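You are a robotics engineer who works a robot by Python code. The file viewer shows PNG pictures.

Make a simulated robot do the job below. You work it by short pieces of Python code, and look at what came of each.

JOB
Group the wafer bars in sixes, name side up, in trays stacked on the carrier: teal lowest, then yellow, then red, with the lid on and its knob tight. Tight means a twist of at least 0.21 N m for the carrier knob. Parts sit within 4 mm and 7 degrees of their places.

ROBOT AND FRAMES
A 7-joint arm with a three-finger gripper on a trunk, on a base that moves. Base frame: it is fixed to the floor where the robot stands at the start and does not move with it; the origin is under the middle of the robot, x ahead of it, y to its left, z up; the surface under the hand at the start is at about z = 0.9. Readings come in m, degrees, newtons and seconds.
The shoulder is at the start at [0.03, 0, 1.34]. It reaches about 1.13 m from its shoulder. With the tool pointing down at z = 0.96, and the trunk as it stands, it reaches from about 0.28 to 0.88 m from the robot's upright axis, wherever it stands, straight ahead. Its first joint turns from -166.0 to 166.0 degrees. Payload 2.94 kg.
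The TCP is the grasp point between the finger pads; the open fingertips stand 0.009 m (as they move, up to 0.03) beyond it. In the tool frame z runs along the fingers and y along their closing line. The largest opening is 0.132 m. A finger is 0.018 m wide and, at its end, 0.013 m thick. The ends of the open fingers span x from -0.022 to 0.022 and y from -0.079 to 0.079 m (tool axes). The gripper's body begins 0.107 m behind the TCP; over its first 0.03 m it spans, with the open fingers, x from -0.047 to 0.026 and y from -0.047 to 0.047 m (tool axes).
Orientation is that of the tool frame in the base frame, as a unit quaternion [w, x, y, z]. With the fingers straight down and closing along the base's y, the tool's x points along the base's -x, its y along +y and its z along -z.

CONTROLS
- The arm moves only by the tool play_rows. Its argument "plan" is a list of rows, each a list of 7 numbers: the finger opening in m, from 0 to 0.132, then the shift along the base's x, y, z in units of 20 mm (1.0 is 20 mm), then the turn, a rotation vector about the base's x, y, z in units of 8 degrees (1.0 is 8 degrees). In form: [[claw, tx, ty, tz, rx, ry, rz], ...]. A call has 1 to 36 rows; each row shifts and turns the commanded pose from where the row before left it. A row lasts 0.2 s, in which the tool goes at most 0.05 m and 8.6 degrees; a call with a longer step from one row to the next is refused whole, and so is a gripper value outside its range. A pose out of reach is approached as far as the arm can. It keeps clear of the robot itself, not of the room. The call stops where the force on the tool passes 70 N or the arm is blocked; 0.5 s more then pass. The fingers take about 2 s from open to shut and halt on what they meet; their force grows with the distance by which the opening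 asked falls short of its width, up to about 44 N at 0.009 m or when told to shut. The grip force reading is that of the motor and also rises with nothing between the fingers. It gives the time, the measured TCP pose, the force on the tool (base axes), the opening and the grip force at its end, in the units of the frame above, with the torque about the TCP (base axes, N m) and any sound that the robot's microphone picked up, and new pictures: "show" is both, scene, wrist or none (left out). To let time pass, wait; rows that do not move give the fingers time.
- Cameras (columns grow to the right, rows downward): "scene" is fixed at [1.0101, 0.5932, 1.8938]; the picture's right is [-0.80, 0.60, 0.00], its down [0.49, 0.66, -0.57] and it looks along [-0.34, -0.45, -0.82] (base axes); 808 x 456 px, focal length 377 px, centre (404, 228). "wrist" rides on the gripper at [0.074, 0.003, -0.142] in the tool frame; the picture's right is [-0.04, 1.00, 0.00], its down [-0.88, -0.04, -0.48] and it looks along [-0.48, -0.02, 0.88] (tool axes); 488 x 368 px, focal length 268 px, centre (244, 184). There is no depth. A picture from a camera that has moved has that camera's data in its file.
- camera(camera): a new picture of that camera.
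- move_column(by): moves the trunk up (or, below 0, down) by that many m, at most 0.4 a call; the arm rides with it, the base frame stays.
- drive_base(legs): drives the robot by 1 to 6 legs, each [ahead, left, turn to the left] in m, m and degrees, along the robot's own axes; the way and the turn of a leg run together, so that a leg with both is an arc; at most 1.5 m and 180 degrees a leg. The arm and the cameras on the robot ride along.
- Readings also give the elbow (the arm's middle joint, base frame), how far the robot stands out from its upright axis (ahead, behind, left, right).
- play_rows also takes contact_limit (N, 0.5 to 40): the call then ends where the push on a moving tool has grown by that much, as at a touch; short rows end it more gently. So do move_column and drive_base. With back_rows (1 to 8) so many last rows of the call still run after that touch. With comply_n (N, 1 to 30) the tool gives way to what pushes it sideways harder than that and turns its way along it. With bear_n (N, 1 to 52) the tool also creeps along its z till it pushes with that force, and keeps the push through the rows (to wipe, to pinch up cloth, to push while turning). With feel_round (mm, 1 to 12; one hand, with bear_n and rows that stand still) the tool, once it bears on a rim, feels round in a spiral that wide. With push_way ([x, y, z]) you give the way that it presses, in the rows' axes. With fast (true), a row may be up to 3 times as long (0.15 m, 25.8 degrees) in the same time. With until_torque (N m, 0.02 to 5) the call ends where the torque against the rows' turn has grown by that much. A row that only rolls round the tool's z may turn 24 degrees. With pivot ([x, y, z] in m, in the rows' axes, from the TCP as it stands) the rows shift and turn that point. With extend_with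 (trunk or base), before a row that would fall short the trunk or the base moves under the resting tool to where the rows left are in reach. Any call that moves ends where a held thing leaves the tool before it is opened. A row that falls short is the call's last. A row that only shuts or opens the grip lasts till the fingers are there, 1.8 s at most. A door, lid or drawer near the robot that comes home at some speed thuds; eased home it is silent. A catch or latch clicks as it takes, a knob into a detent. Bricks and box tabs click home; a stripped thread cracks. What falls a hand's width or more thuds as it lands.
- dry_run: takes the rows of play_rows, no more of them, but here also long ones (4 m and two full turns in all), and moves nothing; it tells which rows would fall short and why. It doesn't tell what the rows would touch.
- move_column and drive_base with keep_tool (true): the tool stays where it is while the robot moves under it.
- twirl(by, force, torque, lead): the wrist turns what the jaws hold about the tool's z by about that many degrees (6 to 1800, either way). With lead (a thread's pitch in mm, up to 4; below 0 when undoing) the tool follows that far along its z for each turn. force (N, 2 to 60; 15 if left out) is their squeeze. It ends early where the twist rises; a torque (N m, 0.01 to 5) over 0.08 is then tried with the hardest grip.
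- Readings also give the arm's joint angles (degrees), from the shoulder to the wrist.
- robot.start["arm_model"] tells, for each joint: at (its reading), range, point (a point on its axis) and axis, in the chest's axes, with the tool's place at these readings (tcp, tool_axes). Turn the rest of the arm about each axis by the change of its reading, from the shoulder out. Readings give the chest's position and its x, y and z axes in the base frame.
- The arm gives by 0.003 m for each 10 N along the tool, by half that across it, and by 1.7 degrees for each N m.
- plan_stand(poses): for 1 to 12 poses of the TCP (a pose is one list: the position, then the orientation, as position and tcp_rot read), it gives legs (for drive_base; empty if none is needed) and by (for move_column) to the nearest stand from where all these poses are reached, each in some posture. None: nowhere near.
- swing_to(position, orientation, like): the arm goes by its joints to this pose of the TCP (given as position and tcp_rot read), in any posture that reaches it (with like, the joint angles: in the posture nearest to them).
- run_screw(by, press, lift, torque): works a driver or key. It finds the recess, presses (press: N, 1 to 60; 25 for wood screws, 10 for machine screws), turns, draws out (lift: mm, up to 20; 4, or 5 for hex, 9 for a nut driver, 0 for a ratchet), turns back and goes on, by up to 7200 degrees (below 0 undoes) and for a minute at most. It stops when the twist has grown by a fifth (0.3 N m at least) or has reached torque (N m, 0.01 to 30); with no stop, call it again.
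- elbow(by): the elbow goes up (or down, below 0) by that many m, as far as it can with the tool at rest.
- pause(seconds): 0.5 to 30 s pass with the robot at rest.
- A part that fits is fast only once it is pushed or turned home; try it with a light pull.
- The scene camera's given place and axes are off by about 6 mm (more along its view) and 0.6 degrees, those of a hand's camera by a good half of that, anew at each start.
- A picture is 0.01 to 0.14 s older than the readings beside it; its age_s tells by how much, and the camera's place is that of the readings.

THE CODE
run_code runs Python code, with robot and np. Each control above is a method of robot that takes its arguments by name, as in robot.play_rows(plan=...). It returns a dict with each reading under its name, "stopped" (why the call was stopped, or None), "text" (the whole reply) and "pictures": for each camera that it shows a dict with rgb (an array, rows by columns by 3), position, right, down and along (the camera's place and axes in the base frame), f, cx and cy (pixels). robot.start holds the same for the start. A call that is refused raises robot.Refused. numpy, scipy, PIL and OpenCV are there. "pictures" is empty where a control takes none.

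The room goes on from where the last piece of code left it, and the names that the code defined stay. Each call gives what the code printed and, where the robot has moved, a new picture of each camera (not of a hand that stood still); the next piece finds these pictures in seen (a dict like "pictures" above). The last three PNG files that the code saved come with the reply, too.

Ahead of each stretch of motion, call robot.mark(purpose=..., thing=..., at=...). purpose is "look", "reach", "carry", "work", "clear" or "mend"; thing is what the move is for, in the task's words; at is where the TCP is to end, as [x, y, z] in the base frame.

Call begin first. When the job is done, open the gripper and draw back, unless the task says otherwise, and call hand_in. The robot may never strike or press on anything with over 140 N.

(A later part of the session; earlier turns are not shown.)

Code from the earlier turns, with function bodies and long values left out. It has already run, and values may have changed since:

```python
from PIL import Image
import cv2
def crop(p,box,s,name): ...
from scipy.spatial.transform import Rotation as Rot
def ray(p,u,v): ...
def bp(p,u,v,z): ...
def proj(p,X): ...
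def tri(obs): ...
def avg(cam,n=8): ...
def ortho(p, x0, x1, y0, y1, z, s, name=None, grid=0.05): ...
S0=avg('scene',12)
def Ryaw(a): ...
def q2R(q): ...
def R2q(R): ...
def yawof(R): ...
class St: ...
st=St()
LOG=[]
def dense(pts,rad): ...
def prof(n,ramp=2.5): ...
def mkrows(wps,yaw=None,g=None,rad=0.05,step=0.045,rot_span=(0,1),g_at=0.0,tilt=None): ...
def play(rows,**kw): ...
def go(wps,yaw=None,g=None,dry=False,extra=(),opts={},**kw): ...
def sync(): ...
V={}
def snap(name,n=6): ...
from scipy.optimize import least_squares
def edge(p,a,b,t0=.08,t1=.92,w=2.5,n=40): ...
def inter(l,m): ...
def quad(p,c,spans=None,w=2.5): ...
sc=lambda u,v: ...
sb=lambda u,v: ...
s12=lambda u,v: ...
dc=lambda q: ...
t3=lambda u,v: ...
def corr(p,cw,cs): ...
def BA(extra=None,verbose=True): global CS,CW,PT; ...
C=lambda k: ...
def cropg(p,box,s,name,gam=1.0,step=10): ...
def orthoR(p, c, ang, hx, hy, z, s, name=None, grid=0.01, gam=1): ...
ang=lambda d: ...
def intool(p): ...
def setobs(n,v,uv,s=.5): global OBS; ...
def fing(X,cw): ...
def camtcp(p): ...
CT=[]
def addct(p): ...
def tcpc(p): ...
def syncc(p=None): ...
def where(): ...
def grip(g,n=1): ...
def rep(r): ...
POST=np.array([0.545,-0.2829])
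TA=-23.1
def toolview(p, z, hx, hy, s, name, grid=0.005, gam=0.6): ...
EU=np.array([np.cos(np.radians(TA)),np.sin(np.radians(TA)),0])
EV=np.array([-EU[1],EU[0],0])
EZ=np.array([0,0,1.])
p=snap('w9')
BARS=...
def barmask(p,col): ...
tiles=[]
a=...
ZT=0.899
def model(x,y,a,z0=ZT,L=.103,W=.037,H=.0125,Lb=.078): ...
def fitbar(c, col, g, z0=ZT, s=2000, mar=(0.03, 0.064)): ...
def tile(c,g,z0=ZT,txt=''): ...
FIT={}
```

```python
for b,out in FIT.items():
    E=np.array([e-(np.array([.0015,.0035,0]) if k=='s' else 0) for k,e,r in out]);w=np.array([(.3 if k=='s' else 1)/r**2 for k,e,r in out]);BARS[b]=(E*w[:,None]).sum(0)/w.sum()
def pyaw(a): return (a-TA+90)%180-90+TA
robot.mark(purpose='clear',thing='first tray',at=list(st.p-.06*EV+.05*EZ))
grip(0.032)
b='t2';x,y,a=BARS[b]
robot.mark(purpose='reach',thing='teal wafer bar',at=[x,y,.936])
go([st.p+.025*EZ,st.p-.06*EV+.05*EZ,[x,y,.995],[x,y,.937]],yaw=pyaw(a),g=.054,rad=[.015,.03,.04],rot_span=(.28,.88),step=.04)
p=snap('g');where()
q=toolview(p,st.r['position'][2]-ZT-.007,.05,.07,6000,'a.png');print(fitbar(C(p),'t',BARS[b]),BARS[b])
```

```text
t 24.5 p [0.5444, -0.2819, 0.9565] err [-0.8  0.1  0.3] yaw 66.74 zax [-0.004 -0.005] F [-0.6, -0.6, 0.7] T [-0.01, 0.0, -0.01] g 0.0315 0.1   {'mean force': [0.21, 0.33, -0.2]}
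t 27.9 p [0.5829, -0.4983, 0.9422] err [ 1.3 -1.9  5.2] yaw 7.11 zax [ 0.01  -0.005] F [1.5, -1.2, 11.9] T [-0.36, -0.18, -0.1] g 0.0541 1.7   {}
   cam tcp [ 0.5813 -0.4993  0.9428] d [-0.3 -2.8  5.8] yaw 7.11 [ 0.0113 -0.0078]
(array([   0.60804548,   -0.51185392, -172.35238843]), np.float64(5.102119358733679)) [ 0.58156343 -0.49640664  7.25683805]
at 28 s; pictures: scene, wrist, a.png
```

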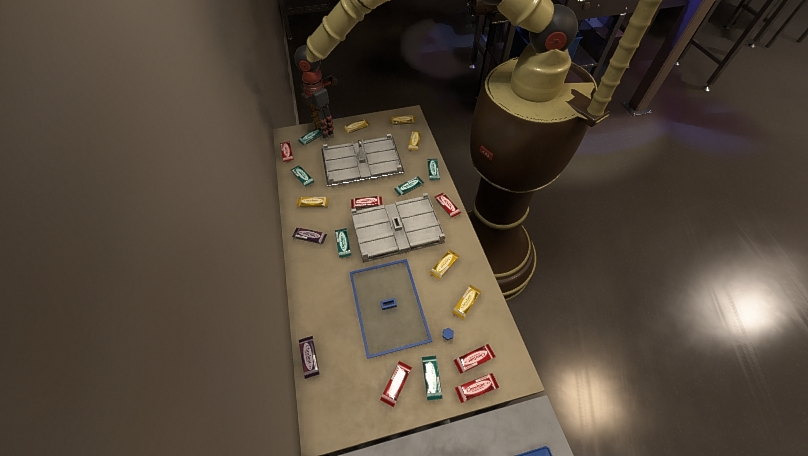

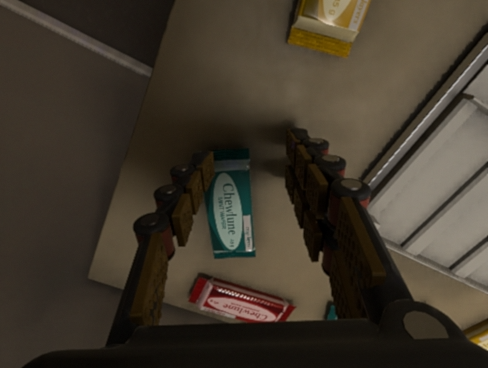

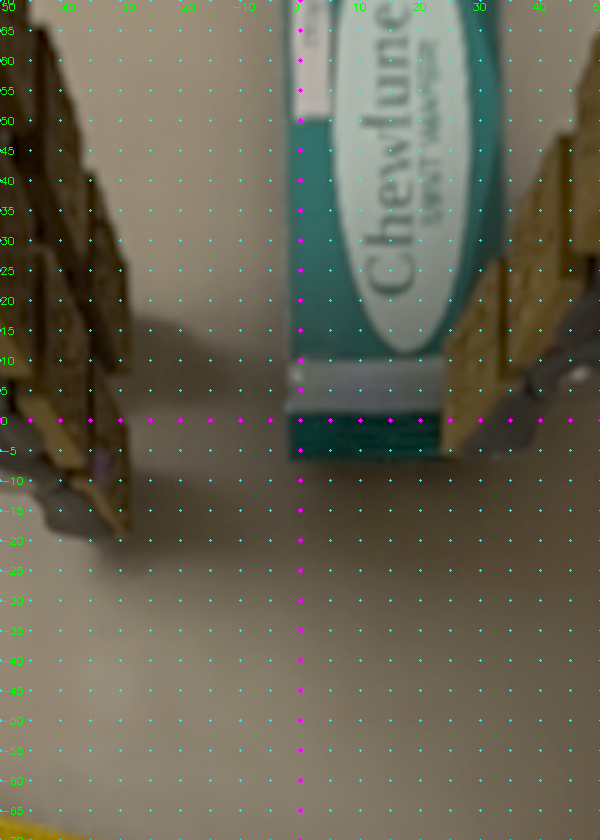

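```python
print(LOG[-2]['text']);print(LOG[-1]['text'])
sv=(st.p.copy(),st.R.copy(),st.yaw,st.g)
st.p=np.array([0.5452,-0.282,0.9562]);st.R=q2R(LOG[-3]['tcp_rot']);st.yaw=66.74;st.g=.032
rows,*_=mkrows([st.p+.025*EZ,st.p-.06*EV+.05*EZ,[x,y,.995],[x,y,.937]],yaw=pyaw(a),g=.054,rad=[.015,.03,.04],rot_span=(.28,.88),step=.04)
rows=np.array(rows);print(np.round(np.c_[st.p+np.cumsum(rows[:,1:4],0)*.02,st.yaw+np.cumsum(rows[:,6])*8,rows[:,0]],4))
st.p,st.R,st.yaw,st.g=sv
S2=avg('scene',6)
Image.fromarray(np.hstack([cv2.resize(s['rgb'][90:190,270:370],None,fx=7,fy=7,interpolation=cv2.INTER_CUBIC) for s in(S0,S2)])).save('a.png')
```

```text
time: 24.5
position: [0.5444, -0.2819, 0.9565]
tcp_rot: [-0.003, -0.55, 0.835, -0.001]
ft_force: [-0.6, -0.6, 0.7]
mean force: [0.21, 0.33, -0.2]
torque: [-0.01, 0.0, -0.01]
grip_width: 0.0315
grip_force: 0.1
joint angles: [28.6, 34.8, 32.0, 85.1, -0.5, 27.9, -95.0]
elbow: [0.3382, -0.1685, 1.5726]
joints allow a turn about the tool's z of: [260.0, -70.0]
trunk travel left (down, up): [-0.404, 0.136]
robot x, y, heading: [0.0018, -0.0007, 0.2]
stands out: [0.61, 0.27, 0.271, 0.371]
chest position: [0.0077, -0.0014, 1.3395]
chest axes: [[1.0, 0.0, -0.0049], [0.0, 1.0, 0.0015], [0.0049, -0.0015, 1.0]]
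time: 27.9
position: [0.5829, -0.4983, 0.9422]
tcp_rot: [0.005, -0.062, 0.998, -0.003]
ft_force: [1.5, -1.2, 11.9]
torque: [-0.36, -0.18, -0.1]
grip_width: 0.0541
grip_force: 1.7
joint angles: [42.2, 56.0, 20.4, 58.5, 0.3, 44.2, -49.5]
elbow: [0.3365, -0.2747, 1.4788]
joints allow a turn about the tool's z of: [220.0, -120.0]
trunk travel left (down, up): [-0.404, 0.136]
robot x, y, heading: [0.0018, -0.0007, 0.2]
stands out: [0.645, 0.27, 0.27, 0.562]
chest position: [0.006, -0.0028, 1.3389]
chest axes: [[1.0, -0.0001, -0.0039], [0.0001, 1.0, 0.0025], [0.0039, -0.0025, 1.0]]
[[ 5.45200e-01 -2.82000e-01  9.60600e-01  6.67400e+01  5.40000e-02]
 [ 5.44700e-01 -2.83300e-01  9.73400e-01  6.67400e+01  5.40000e-02]
 [ 5.38600e-01 -2.97500e-01  9.88100e-01  6.67400e+01  5.40000e-02]
 [ 5.30900e-01 -3.16000e-01  9.96500e-01  6.67400e+01  5.40000e-02]
 [ 5.28100e-01 -3.36800e-01  1.00190e+00  6.67400e+01  5.40000e-02]
 [ 5.31000e-01 -3.58200e-01  1.00380e+00  6.13862e+01  5.40000e-02]
 [ 5.37400e-01 -3.79000e-01  1.00330e+00  5.34879e+01  5.40000e-02]
 [ 5.45000e-01 -3.99300e-01  1.00180e+00  4.55896e+01  5.40000e-02]
 [ 5.52700e-01 -4.19600e-01  1.00040e+00  3.76913e+01  5.40000e-02]
 [ 5.60300e-01 -4.40000e-01  9.99000e-01  2.97930e+01  5.40000e-02]
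 [ 5.68000e-01 -4.60300e-01  9.97500e-01  2.18946e+01  5.40000e-02]
 [ 5.75300e-01 -4.79800e-01  9.91700e-01  1.39963e+01  5.40000e-02]
 [ 5.80300e-01 -4.93000e-01  9.75700e-01  7.63310e+00  5.40000e-02]
 [ 5.81600e-01 -4.96400e-01  9.54400e-01  7.25240e+00  5.40000e-02]
 [ 5.81600e-01 -4.96400e-01  9.41400e-01  7.25240e+00  5.40000e-02]
 [ 5.81600e-01 -4.96400e-01  9.37000e-01  7.25240e+00  5.40000e-02]]
at 28 s; pictures: a.png
```

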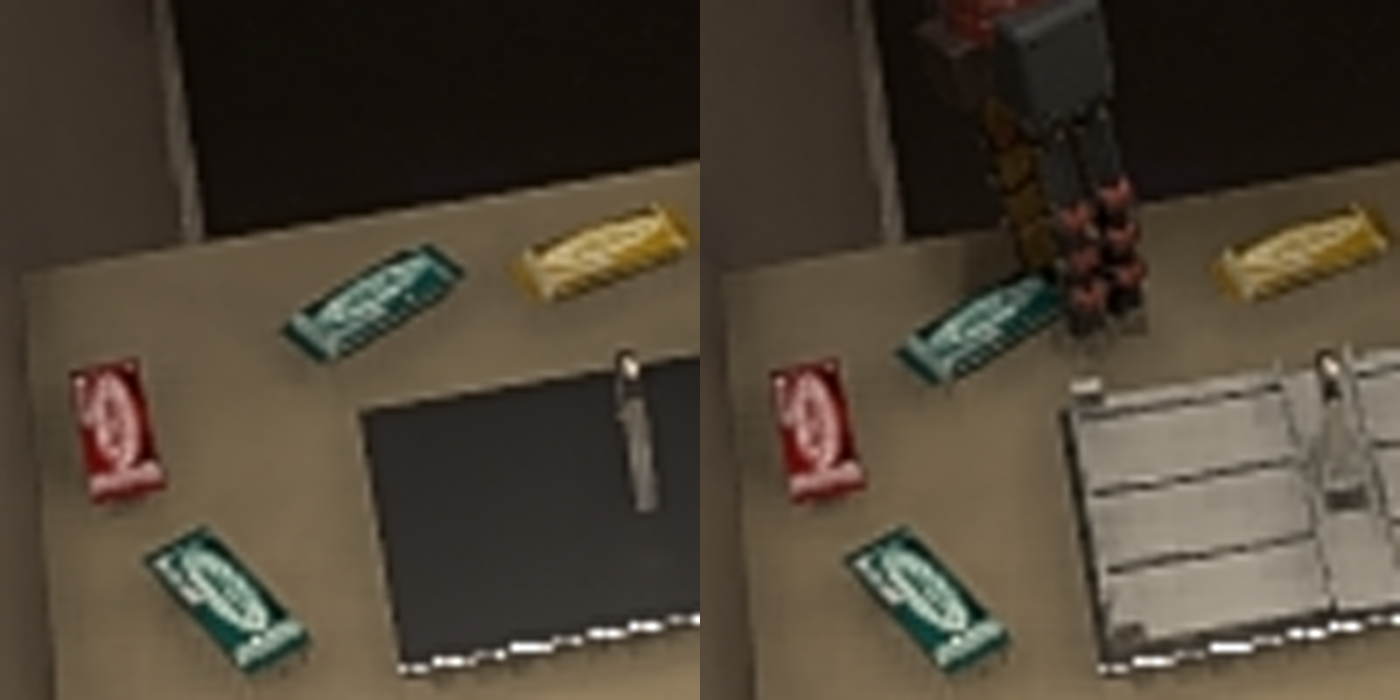

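```python
R=q2R(st.r['tcp_rot']);c0=np.array(st.r['position'])+R@np.array([-.045,-.016,.036])
e,r=fitbar(C('g'),'t',[*c0[:2],7.3]);print(c0,e,r);print(fitbar(C(S2),'t',[*c0[:2],7.3]))
BARS['t2']=e
robot.mark(purpose='mend',thing='teal wafer bar',at=[e[0],e[1],.936])
go([[*st.p[:2],.965],[e[0],e[1],.962]],yaw=pyaw(e[2]),g=.056,rad=.012,step=.02)
p=snap('g',3);where();e,r=fitbar(C(p),'t',e);print(e,r);toolview(p,st.r['position'][2]-ZT-.007,.05,.07,6000,'a.png');
```

```text
[ 0.62990425 -0.50879911  0.9067406 ] [ 0.63004717 -0.50867339  7.78389499] 2.4714900920959577
(array([ 0.63133498, -0.5055504 ,  8.16868375]), np.float64(2.5737263219481323))
t 30.3 p [0.6304, -0.5076, 0.9622] err [0.4 1.1 0.2] yaw 7.45 zax [0. 0.] F [-0.4, 0.4, 0.1] T [-0.03, 0.02, -0.02] g 0.0568 0.0   {}
   cam tcp [ 0.6297 -0.5075  0.9614] d [-0.3  1.1 -0.6] yaw 7.64 [ 0.0002 -0.0011]
[ 0.63028743 -0.508515    7.84357622] 0.38857091219119444
at 30 s; pictures: scene, wrist, a.png
```

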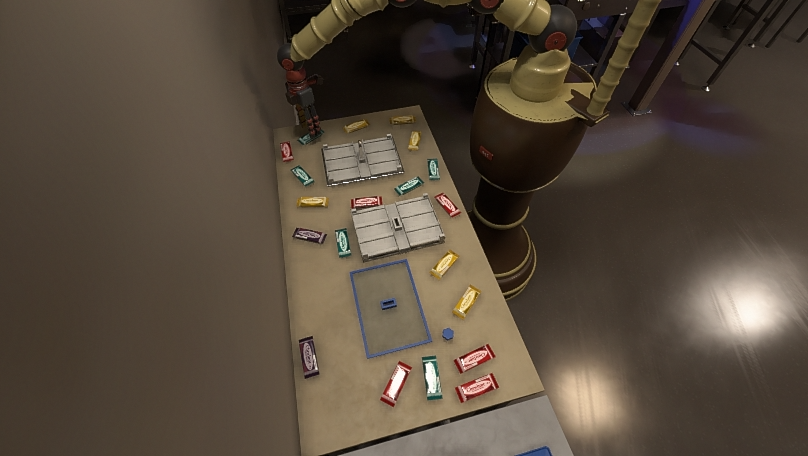

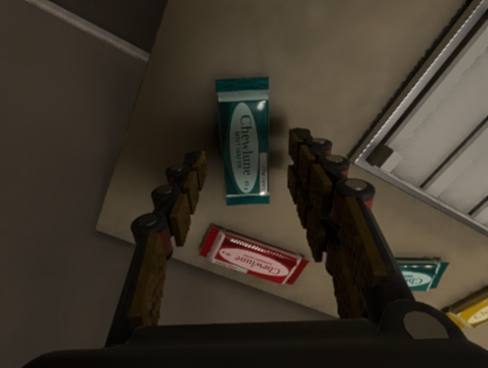

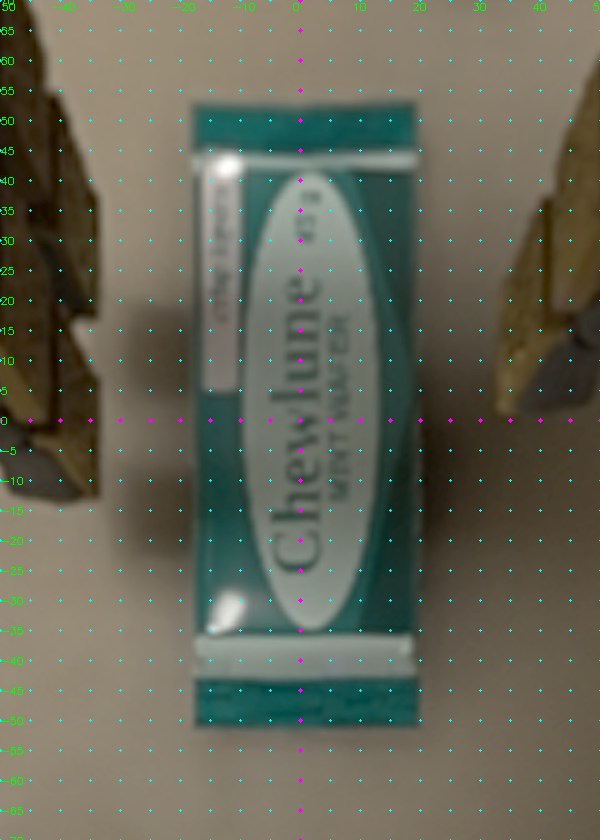

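```python
def meas(p):
    a,R=tcpc(p);return (a+p['tp'])/2,Rot.from_matrix([R,p['tR']]).mean().as_matrix()
def trim(p,k=.8):
    addct(p);a,R=meas(p);st.p=st.p+k*(a-st.p);st.R=Rot.from_rotvec(.5*Rot.from_matrix(R@st.R.T).as_rotvec()).as_matrix()@st.R;y=yawof(st.R);st.yaw=y+360*round((st.yaw-y)/360)
def CM(p):
    # camera placed by the mean of both pose readings
    a,R=meas(p);t=np.mean([c[0] for c in CT],0);M0=Rot.from_matrix([c[1] for c in CT]).mean().as_matrix();M=R@Rot.from_rotvec(CW[3:]).as_matrix()@M0
    q=dict(p);q['position']=a+R@(t+CW[:3]);q['right'],q['down'],q['along']=M.T;return q
def sync():
    st.p=np.array(st.r['position'])
ZG=.935
trim(p);e,r=fitbar(CM(p),'t',e)
robot.mark(purpose='reach',thing='teal wafer bar',at=[e[0],e[1],ZG])
go([[e[0],e[1],ZG]],yaw=pyaw(e[2]),step=.012);grip(.0348)
p=snap('h',3);a,R=meas(p);q=toolview(p,a[2]-ZT-.007,.05,.07,6000,'a.png');print(a,fitbar(q,'t',[0,0,90],z0=ZT-a[2]))
```

```text
t 31.6 p [0.6299, -0.509, 0.9349] err [-0.8 -0.7 -0.1] yaw 8.15 zax [-0.004 -0.   ] F [0.1, 0.1, -0.2] T [0.02, 0.0, -0.01] g 0.0568 0.1   {}
t 32.5 p [0.6296, -0.5082, 0.9342] err [-1.1  0.1 -0.8] yaw 8.02 zax [-0.006  0.002] F [0.5, 0.5, -0.1] T [-0.02, -0.01, 0.0] g 0.0373 8.8   {'mean force': [-0.02, -0.14, 0.13]}
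[ 0.62960005 -0.50842823  0.9346104 ] (array([-1.46658585e-04,  1.21823607e-05,  9.00773152e+01]), np.float64(0.5770013943104734))
at 33 s; pictures: scene, wrist, a.png
```

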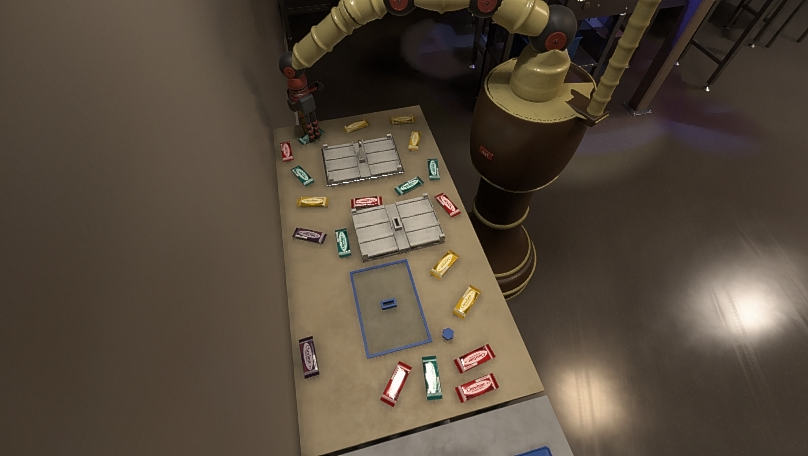

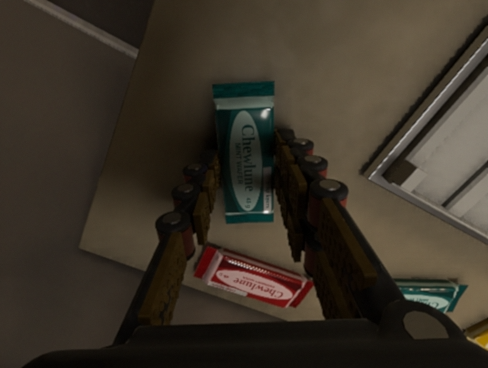

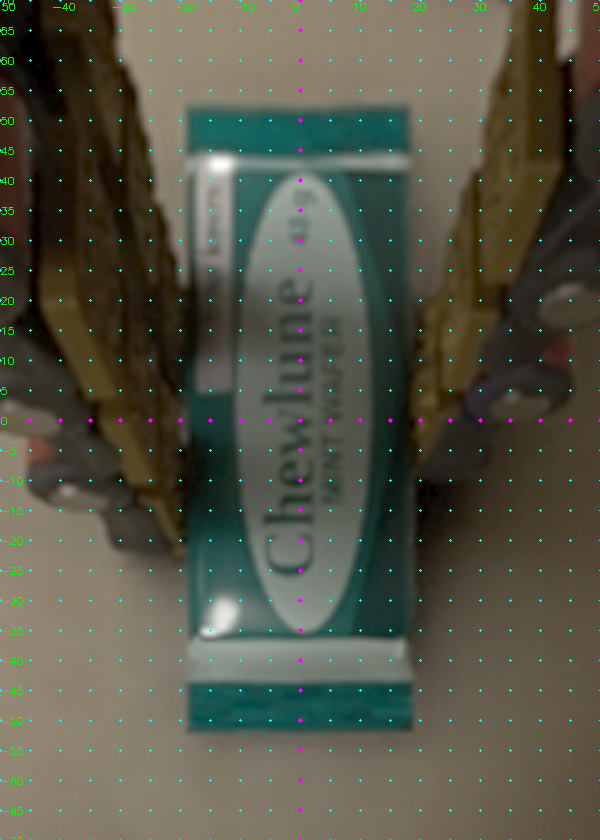

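```python
TC=np.array([0.5452,-0.2820,0]);TANG=-23.2;LEV=0
def cell(i,j):
    eu=np.array([np.cos(np.radians(TANG)),np.sin(np.radians(TANG)),0]);ev=np.array([-eu[1],eu[0],0]);return TC+i*.074*eu+j*.057*ev
zfloor=lambda:0.912+.021*LEV
def uv(u,v,z): return np.array([*POST,z])+u*EU+v*EV
def postclear(wps,rad):
    D,s=dense([st.p]+list(wps),rad);t=np.linspace(0,s[-1],300);D=np.stack([np.interp(t,s,D[:,k]) for k in range(3)],1);d=D-[*POST,0]
    dd=np.hypot(np.maximum(abs(d@EU)-.004,0),np.maximum(abs(d@EV)-.014,0));return dd[D[:,2]<1.05].min()
def trayview(p,name,z=None):
    c=CM(p);s=3;im=cv2.resize((255*(p['rgb']/255.)**.7).astype(np.uint8),None,fx=s,fy=s,interpolation=cv2.INTER_CUBIC)
    eu=np.array([np.cos(np.radians(TANG)),np.sin(np.radians(TANG)),0]);ev=np.array([-eu[1],eu[0],0])
    for i in(-1,1):
        for j in(-1,0,1):
            Q=[cell(i,j)+a*.0545*eu+b*.021*ev+zfloor()*EZ for a,b in((-1,-1),(1,-1),(1,1),(-1,1))]
            if min((np.array(Q)-c['position'])@c['along'])>.02: cv2.polylines(im,[np.round(proj(c,Q)*s).astype(np.int32)],True,(255,0,255),1)
    Image.fromarray(im).save(name)
def carry(b,i,j,via=(),rad=None,lift=None,rot_span=(.08,.9)):
    c=cell(i,j);zp=zfloor()+st.dz+.0012;zc=lift or zfloor()+.018+.036+.022
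    yaw=TANG-(st.off[2]-90);R=Ryaw(yaw);c=c-R@np.array([-st.off[1],-st.off[0],0]);st.place=np.array([c[0],c[1],zp]);st.pyaw=yaw
    robot.mark(purpose='carry',thing={'t':'teal','y':'yellow','r':'red'}[b[0]]+' wafer bar',at=list(st.place))
    wps=([[*st.p[:2],zc]] if st.p[2]<zc-.01 else [])+[[w[0],w[1],zc] for w in via]+[[c[0],c[1],zc],[c[0],c[1],zp+.016]]
    rad=([.03] if st.p[2]<zc-.01 else [])+[.06]*len(via)+[.02]
    pc=postclear(wps,rad);assert pc>.064,pc
    r=go(wps,yaw=yaw,rad=rad,rot_span=rot_span,step=.04)
    p=snap('p',3);trayview(p,'a.png');q=toolview(p,st.dz-.007,.05,.07,6000,None);print('in hand',fitbar(q,b[0],[0,0,90],z0=-st.dz,mar=(.0195,.06)))
    return r
st.off=np.array([0,0,90.]);st.dz=a[2]-ZT
carry('t2',1,-1);
```

```text
t 34.6 p [0.5903, -0.3633, 0.9642] err [-0.5  0.2 -0.6] yaw -23.07 zax [0.001 0.004] F [0.1, 0.3, -0.1] T [0.0, -0.03, -0.01] g 0.0373 7.9   {}
in hand (array([-1.03756868e-04, -1.19399717e-04,  9.00632045e+01]), np.float64(0.6567350798996155))
at 35 s; pictures: scene, wrist, a.png
```

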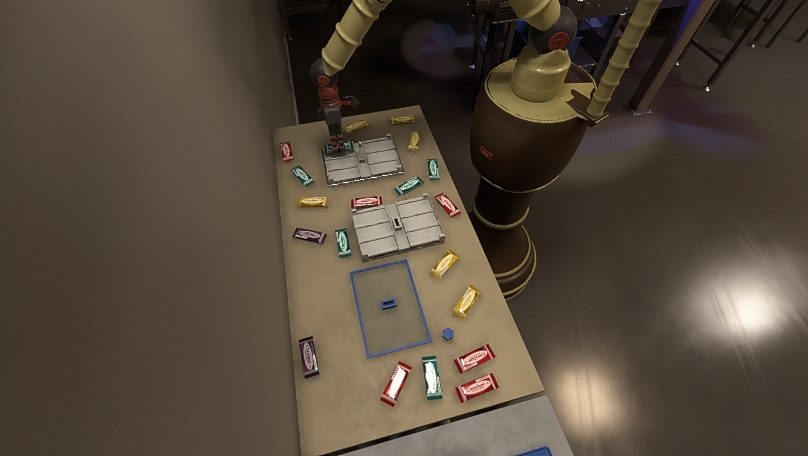

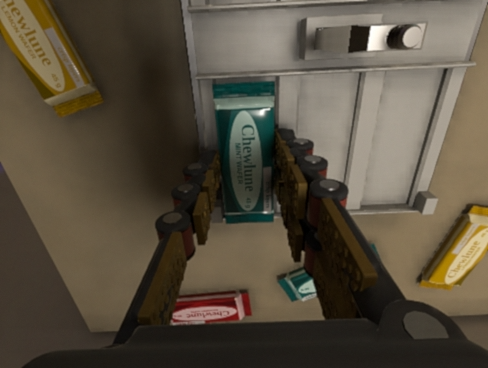

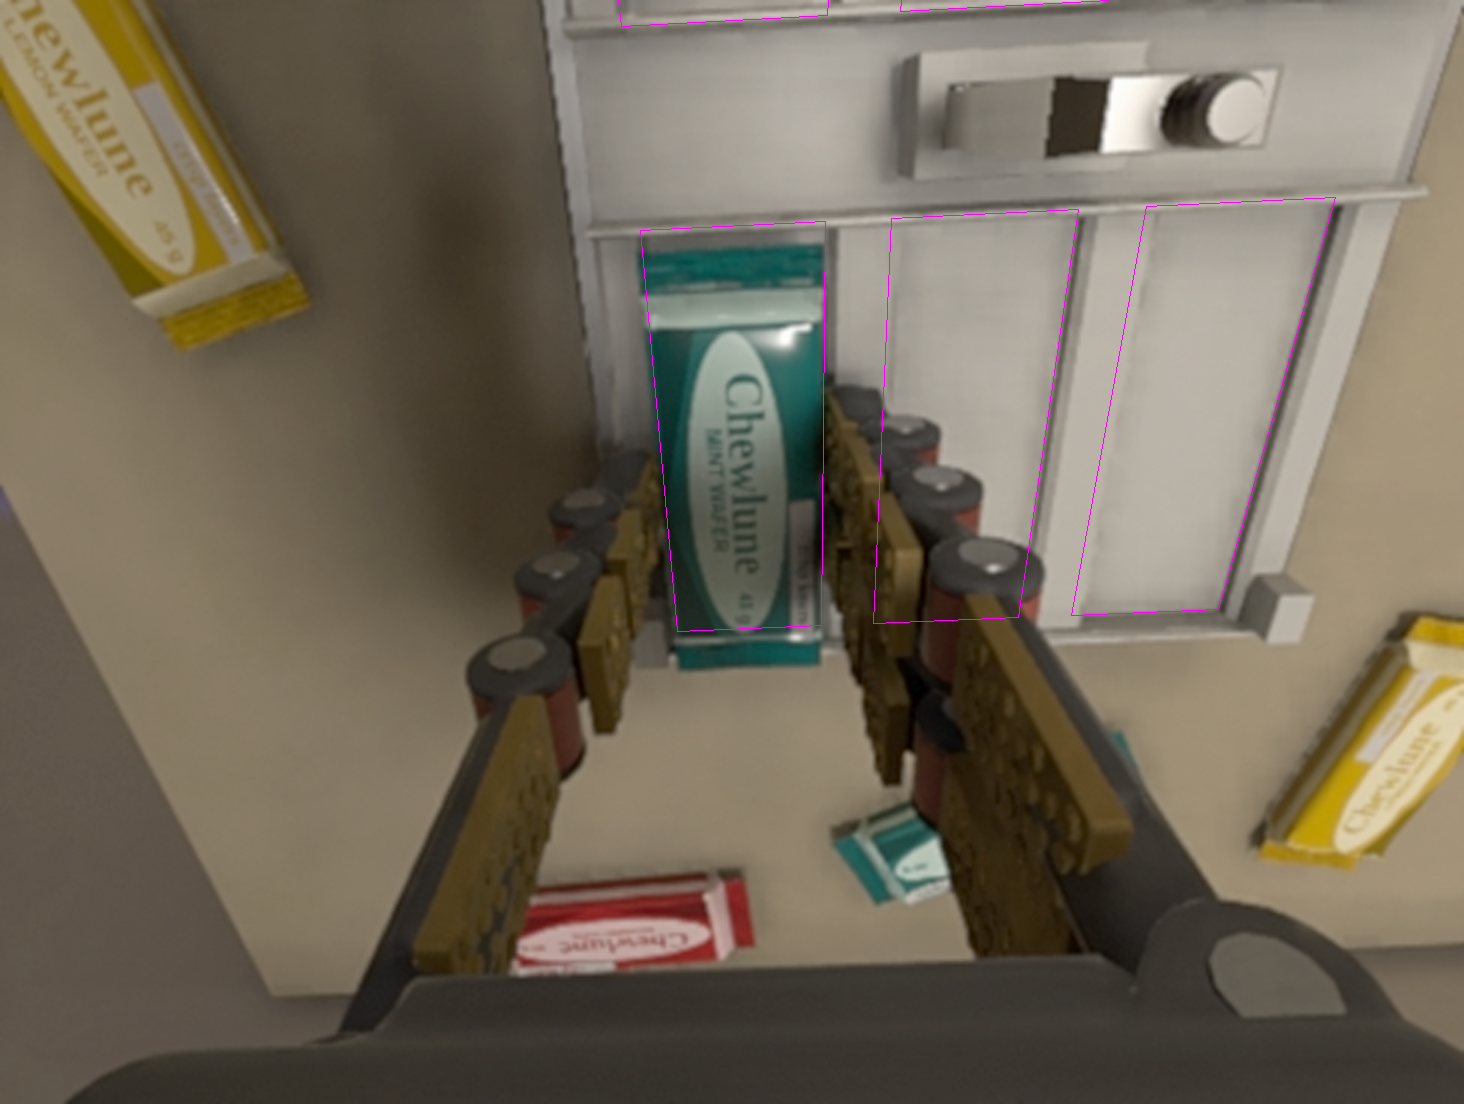

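```python
NAME=lambda b:{'t':'teal','y':'yellow','r':'red'}[b[0]]+' wafer bar'
def setdown(b):
    trim(V['p'])
    r=go([st.place],yaw=st.pyaw,step=.008,opts=dict(contact_limit=3.5))
    assert r['position'][2]<st.place[2]+.003,'stopped high'
    robot.mark(purpose='clear',thing=NAME(b),at=list(st.place+.04*EZ))
    grip(.046);p=snap('d',3);trayview(p,'b.png')
def hover(b,via=(),g=.056,zh=.962,zc=None,yaw=None,need=.05,rot_span=(.1,.92),pre=None):
    x,y,a=BARS[b];zc=zc or zfloor()+.018+.033+.02
    robot.mark(purpose='reach',thing=NAME(b),at=[x,y,ZG])
    first=[[*st.p[:2],zc]] if pre is None else pre
    wps=first+[[w[0],w[1],zc] for w in via]+[[x,y,zc],[x,y,zh]];rad=[.02]*len(first)+[.06]*len(via)+[.02]
    if pre is None: pc=postclear(wps,rad);assert pc>need,pc
    r=go(wps,yaw=pyaw(a) if yaw is None else yaw,g=g,rad=rad,rot_span=rot_span,step=.04,g_at=.1);assert not r['stopped']
    p=snap('g',3);e,res=fitbar(CM(p),b[0],BARS[b],mar=(.024,.062));print('fit',e,res,None if e is None else np.round(e-BARS[b],4));return e,res
def take(b,e,res):
    assert res<1.3 and np.linalg.norm(e[:2]-st.p[:2])<.008,'check the bar'
    trim(V['g']);yaw=e[2]+180*round((st.yaw-e[2])/180)
    r=go([[e[0],e[1],st.p[2]-.012],[e[0],e[1],ZG]],yaw=yaw,step=.012,rad=.008);assert abs(r['ft_force'][2])<3,'touched'
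    r=grip(.0348);assert r['grip_force']>4 and .035<r['grip_width']<.04,'bad grip'
    p=snap('h',3);a,R=meas(p);st.dz=a[2]-ZT;q=toolview(p,st.dz-.007,.05,.07,4000,'c.png');o,res=fitbar(q,b[0],[0,0,90],z0=-st.dz,mar=(.0195,.06));print('held',np.round(o,4),res,round(st.dz,4))
    assert res<1.3 and abs(o[1])<.005,'check the hold'
    st.off=np.array([0,o[1],90.])
setdown('t2')
e,res=hover('t1')
```

```text
t 35.9 p [0.5907, -0.3639, 0.9521] err [-0.1 -0.4  3.3] yaw -23.07 zax [0.001 0.004] F [-0.4, -0.2, 0.5] T [-0.01, -0.03, 0.01] g 0.0373 7.7 STOP stopped in row 2: the force on the tool changed by as much as was asked; the commanded pose now lies on the ro {}
Traceback (most recent call last):
  File "code28", line 25, in <module>
    setdown('t2')
    ~~~~~~~^^^^^^
  File "code28", line 6, in setdown
    assert r['position'][2]<st.place[2]+.003,'stopped high'
           ^^^^^^^^^^^^^^^^^^^^^^^^^^^^^^^^^
AssertionError: stopped high
at 36 s; pictures: scene, wrist
```

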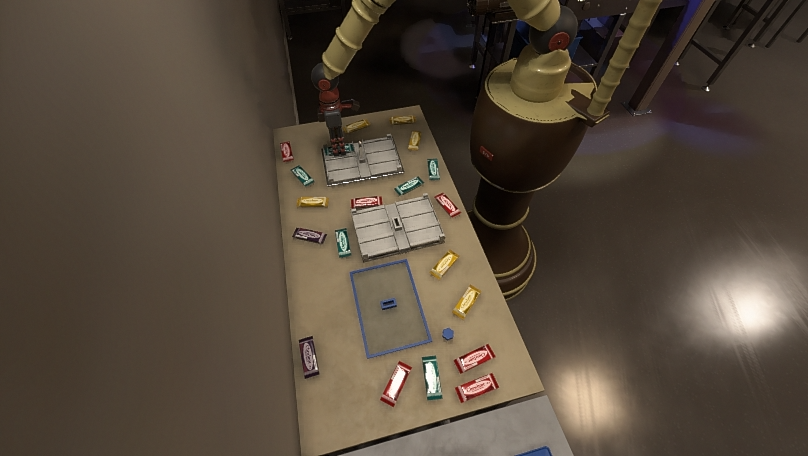

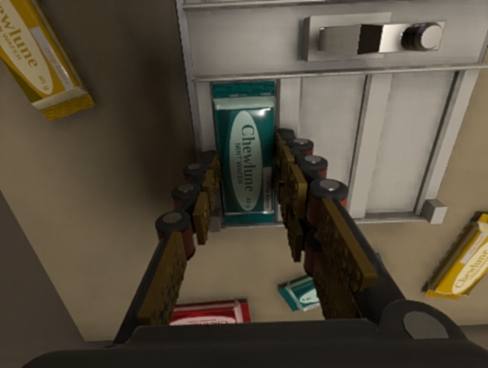

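```python
p=snap('d',6);print(meas(p)[0],tcpc(p)[0]);trayview(p,'a.png')
q=toolview(p,st.dz-.007,.05,.07,8000,'b.png');print('in hand',fitbar(q,'t',[0,0,90],z0=-st.dz,mar=(.0195,.06)))
cropg(p,(340,50,488,240),7,'c.png',1)
```

```text
[ 0.590157   -0.36348472  0.95274395] [ 0.589614   -0.36306943  0.9533879 ]
in hand (array([-8.16570118e-05,  5.61729231e-04,  9.00816055e+01]), np.float64(0.9200597869443634))
at 36 s; pictures: a.png, b.png, c.png
```

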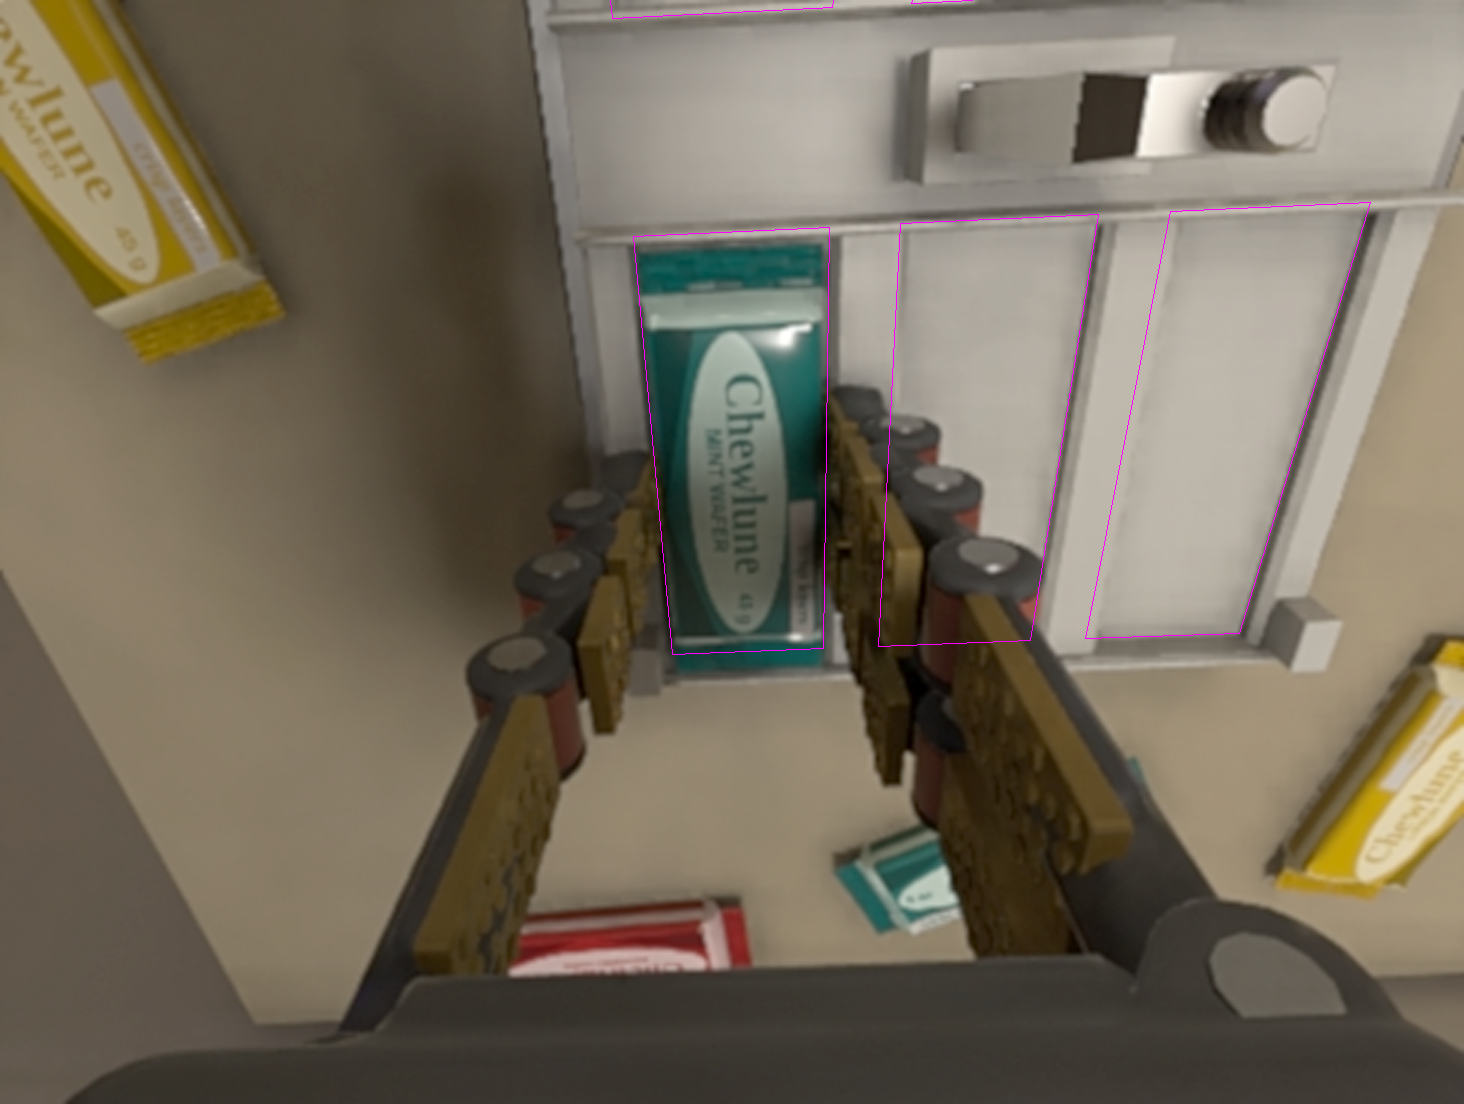

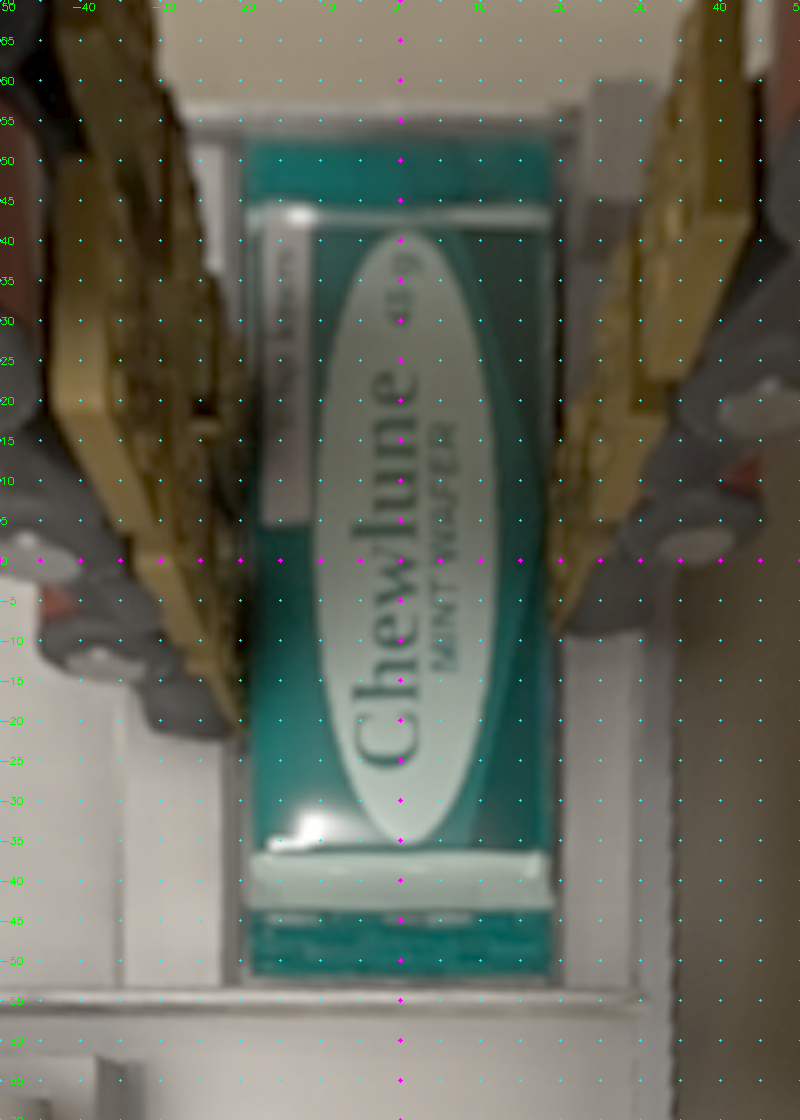

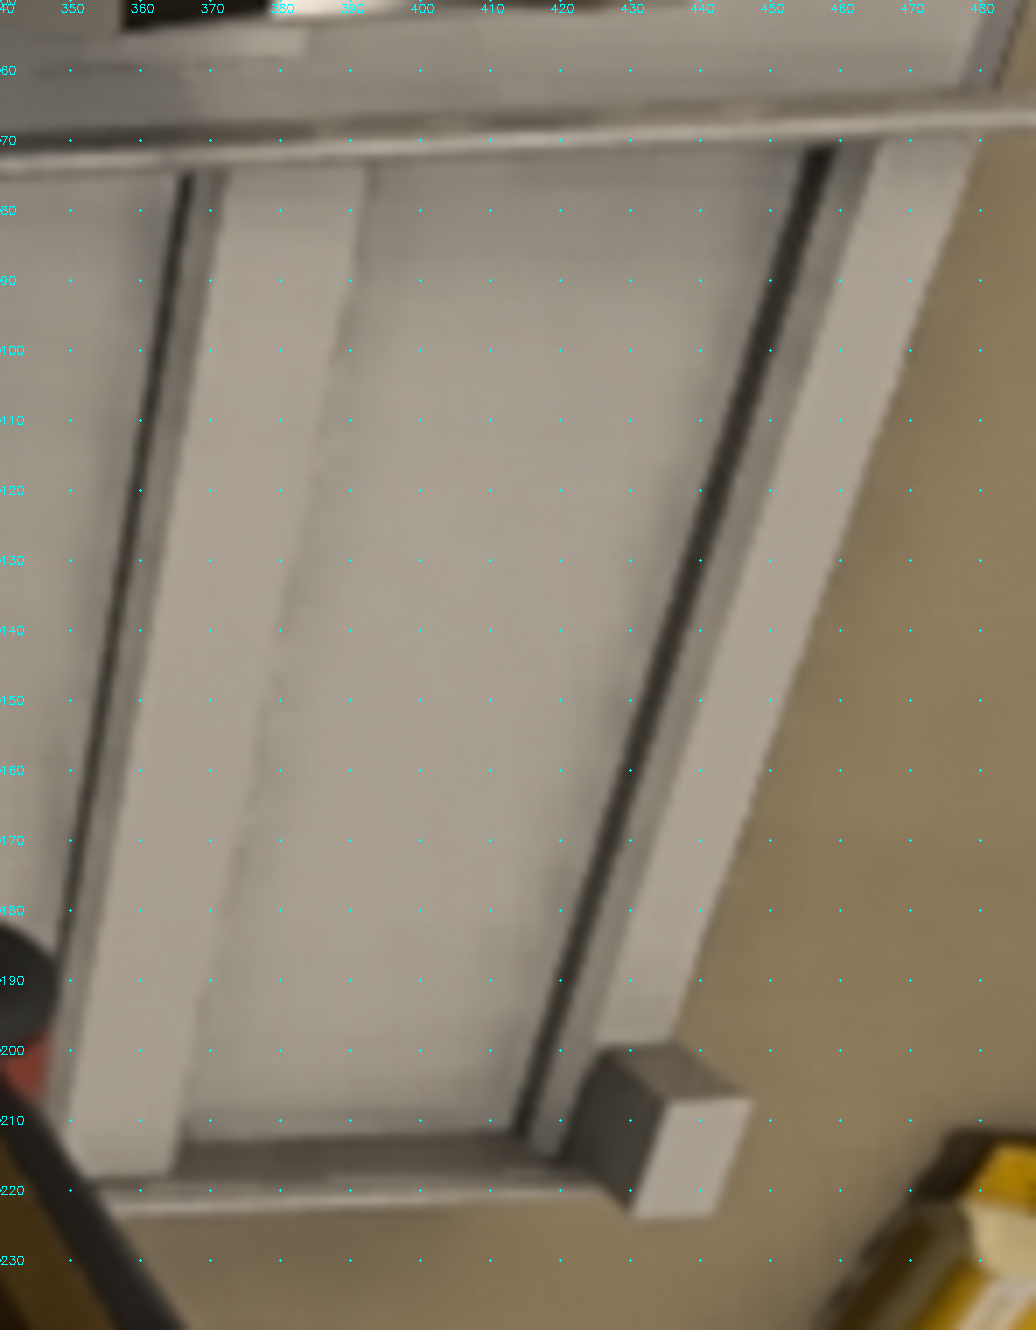

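```python
c=CM(V['d'])
def atv(c,u,v,vv):
    d=ray(c,u,v);t=(vv-(c['position']-TC)@EV)/(d@EV);X=c['position']+t*d;return np.round([(X-TC)@EU,vv,X[2]],4)
def atz(c,u,v,z):
    X=bp(c,u,v,z);return np.round([(X-TC)@EU,(X-TC)@EV,z],4)
for n,px in(('floor edge',(477.8,62)),('rib out',(479.3,70)),('rib out',(436,198)),('post top',(447.3,207))):print(n,atv(c,*px,.089))
for n,px in(('face bottom',(455,71)),('face top',(459.5,71)),('chamfer top',(465.5,71)),('rib2 bottom',(365.3,75)),('rib2 facetop',(367.7,75)),('rib2 chamfer top',(372.5,75)),('rib2 far',(392.5,74))):print(n,[atz(c,*px,z) for z in(.912,.915,.918)])
print([atz(c,*px,.93) for px in((928/3,50/3),(924/3,183/3),(1174/3,38/3))])
```

```text
floor edge [0.017  0.089  0.9135]
rib out [0.0213 0.089  0.9168]
rib out [0.1136 0.089  0.9172]
post top [0.1135 0.089  0.9303]
face bottom [array([0.0218, 0.0776, 0.912 ]), array([0.0214, 0.0754, 0.915 ]), array([0.021 , 0.0732, 0.918 ])]
face top [array([0.0219, 0.0805, 0.912 ]), array([0.0215, 0.0782, 0.915 ]), array([0.0212, 0.076 , 0.918 ])]
chamfer top [array([0.0221, 0.0843, 0.912 ]), array([0.0217, 0.082 , 0.915 ]), array([0.0213, 0.0797, 0.918 ])]
rib2 bottom [array([0.0216, 0.0208, 0.912 ]), array([0.0213, 0.0196, 0.915 ]), array([0.0209, 0.0183, 0.918 ])]
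rib2 facetop [array([0.0217, 0.0224, 0.912 ]), array([0.0213, 0.0211, 0.915 ]), array([0.021 , 0.0198, 0.918 ])]
rib2 chamfer top [array([0.0218, 0.0254, 0.912 ]), array([0.0215, 0.0241, 0.915 ]), array([0.0211, 0.0228, 0.918 ])]
rib2 far [array([0.0218, 0.0381, 0.912 ]), array([0.0214, 0.0366, 0.915 ]), array([0.0211, 0.035 , 0.918 ])]
[array([-0.0108, -0.0211,  0.93  ]), array([ 0.0105, -0.0203,  0.93  ]), array([-0.0107,  0.0217,  0.93  ])]
at 36 s; pictures: none, as the robot has not moved
```

```python
a=st.p+.0009*EV
r=go([a,a-.004*EZ],rad=.0005,step=.0015,opts=dict(contact_limit=3.5))
p=snap('d',3);print(meas(p)[0],tcpc(p)[0])
q=toolview(p,st.dz-.007,.05,.07,8000,'b.png')
```

```text
t 37.5 p [0.5895, -0.3624, 0.9517] err [-1.6  0.7  3.6] yaw -23.07 zax [0.001 0.004] F [-0.3, 0.4, 0.8] T [-0.04, 0.02, -0.04] g 0.0373 8.0 STOP stopped in row 6: the force on the tool changed by as much as was asked; the commanded pose now lies on the ro {}
[ 0.58955216 -0.36314964  0.95200927] [ 0.58960432 -0.36389928  0.95231854]
at 38 s; pictures: scene, wrist, b.png
```

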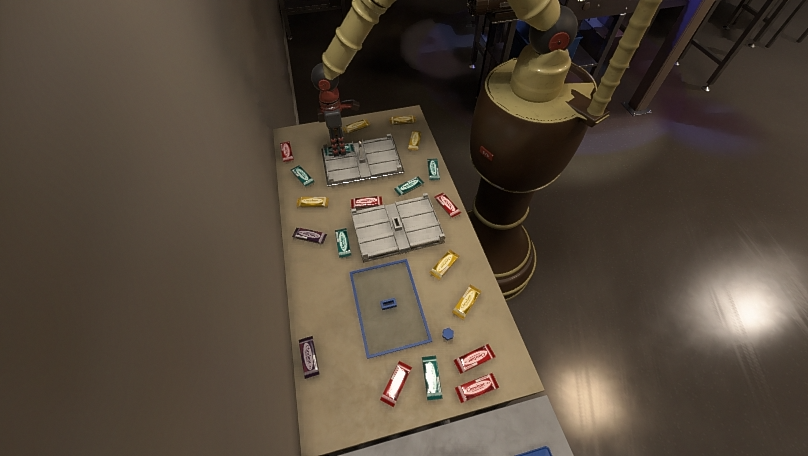

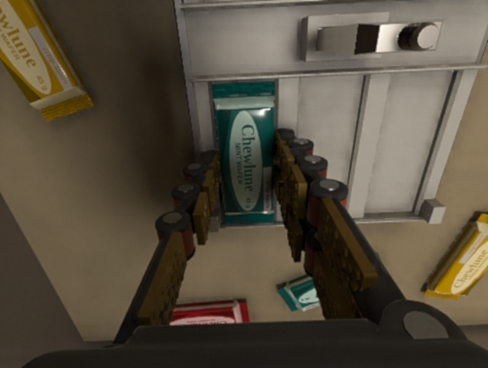

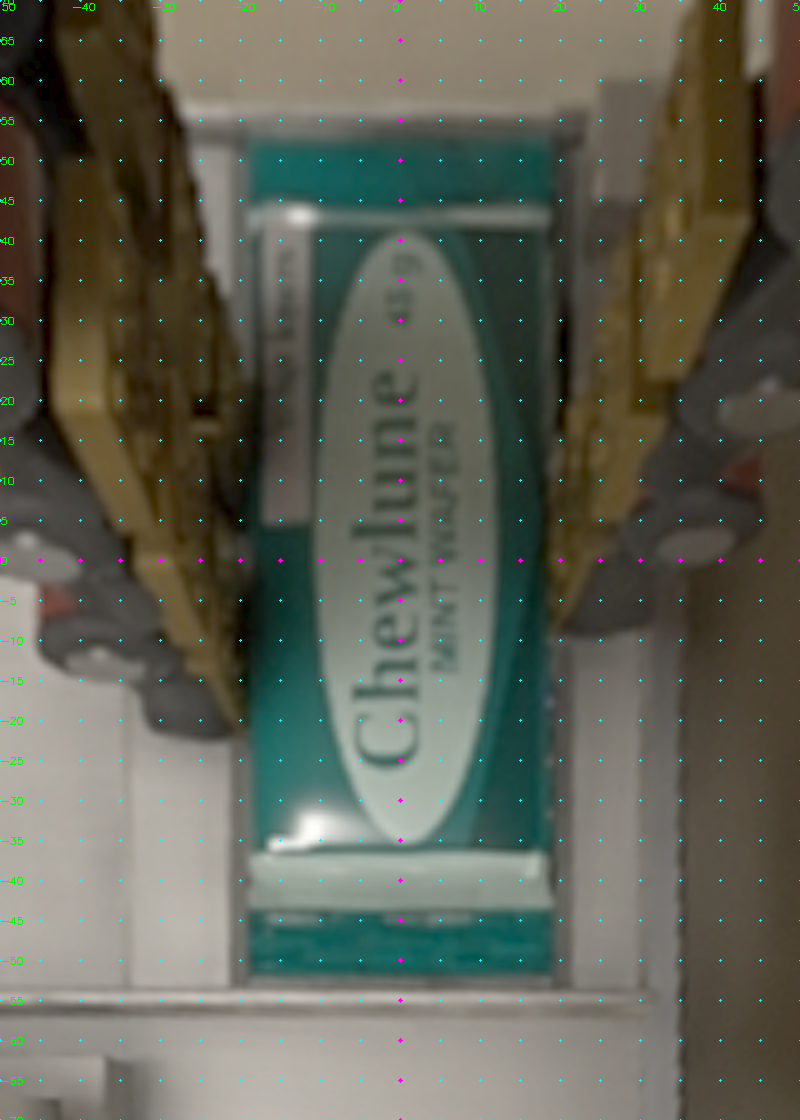

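```python
robot.mark(purpose='clear',thing='teal wafer bar',at=list(st.p+.03*EZ))
grip(.046);p=snap('d',3);q=toolview(p,st.dz-.007,.05,.07,8000,'b.png')
for z0 in(.911,.913,.915):print(z0,fitbar(CM(p),'t',[*cell(1,-1)[:2],TANG],z0=z0,mar=(.021,.056)),cell(1,-1))
```

```text
t 38.4 p [0.589, -0.3623, 0.9517] err [-0.5  0.1  0. ] yaw -23.07 zax [-0.001  0.006] F [-0.2, 0.9, 0.0] T [0.02, 0.01, -0.04] g 0.0455 0.1   {'mean force': [-0.05, 0.36, 0.49]}
0.911 (array([  0.59142307,  -0.36394755, -23.10338878]), np.float64(1.904872986907624)) [ 0.59076133 -0.36354242  0.        ]
0.913 (array([  0.59060393,  -0.36346953, -23.1064347 ]), np.float64(1.387008163140388)) [ 0.59076133 -0.36354242  0.        ]
0.915 (array([  0.58971944,  -0.36320547, -22.99906069]), np.float64(1.085676111955539)) [ 0.59076133 -0.36354242  0.        ]
at 38 s; pictures: scene, wrist, b.png
```

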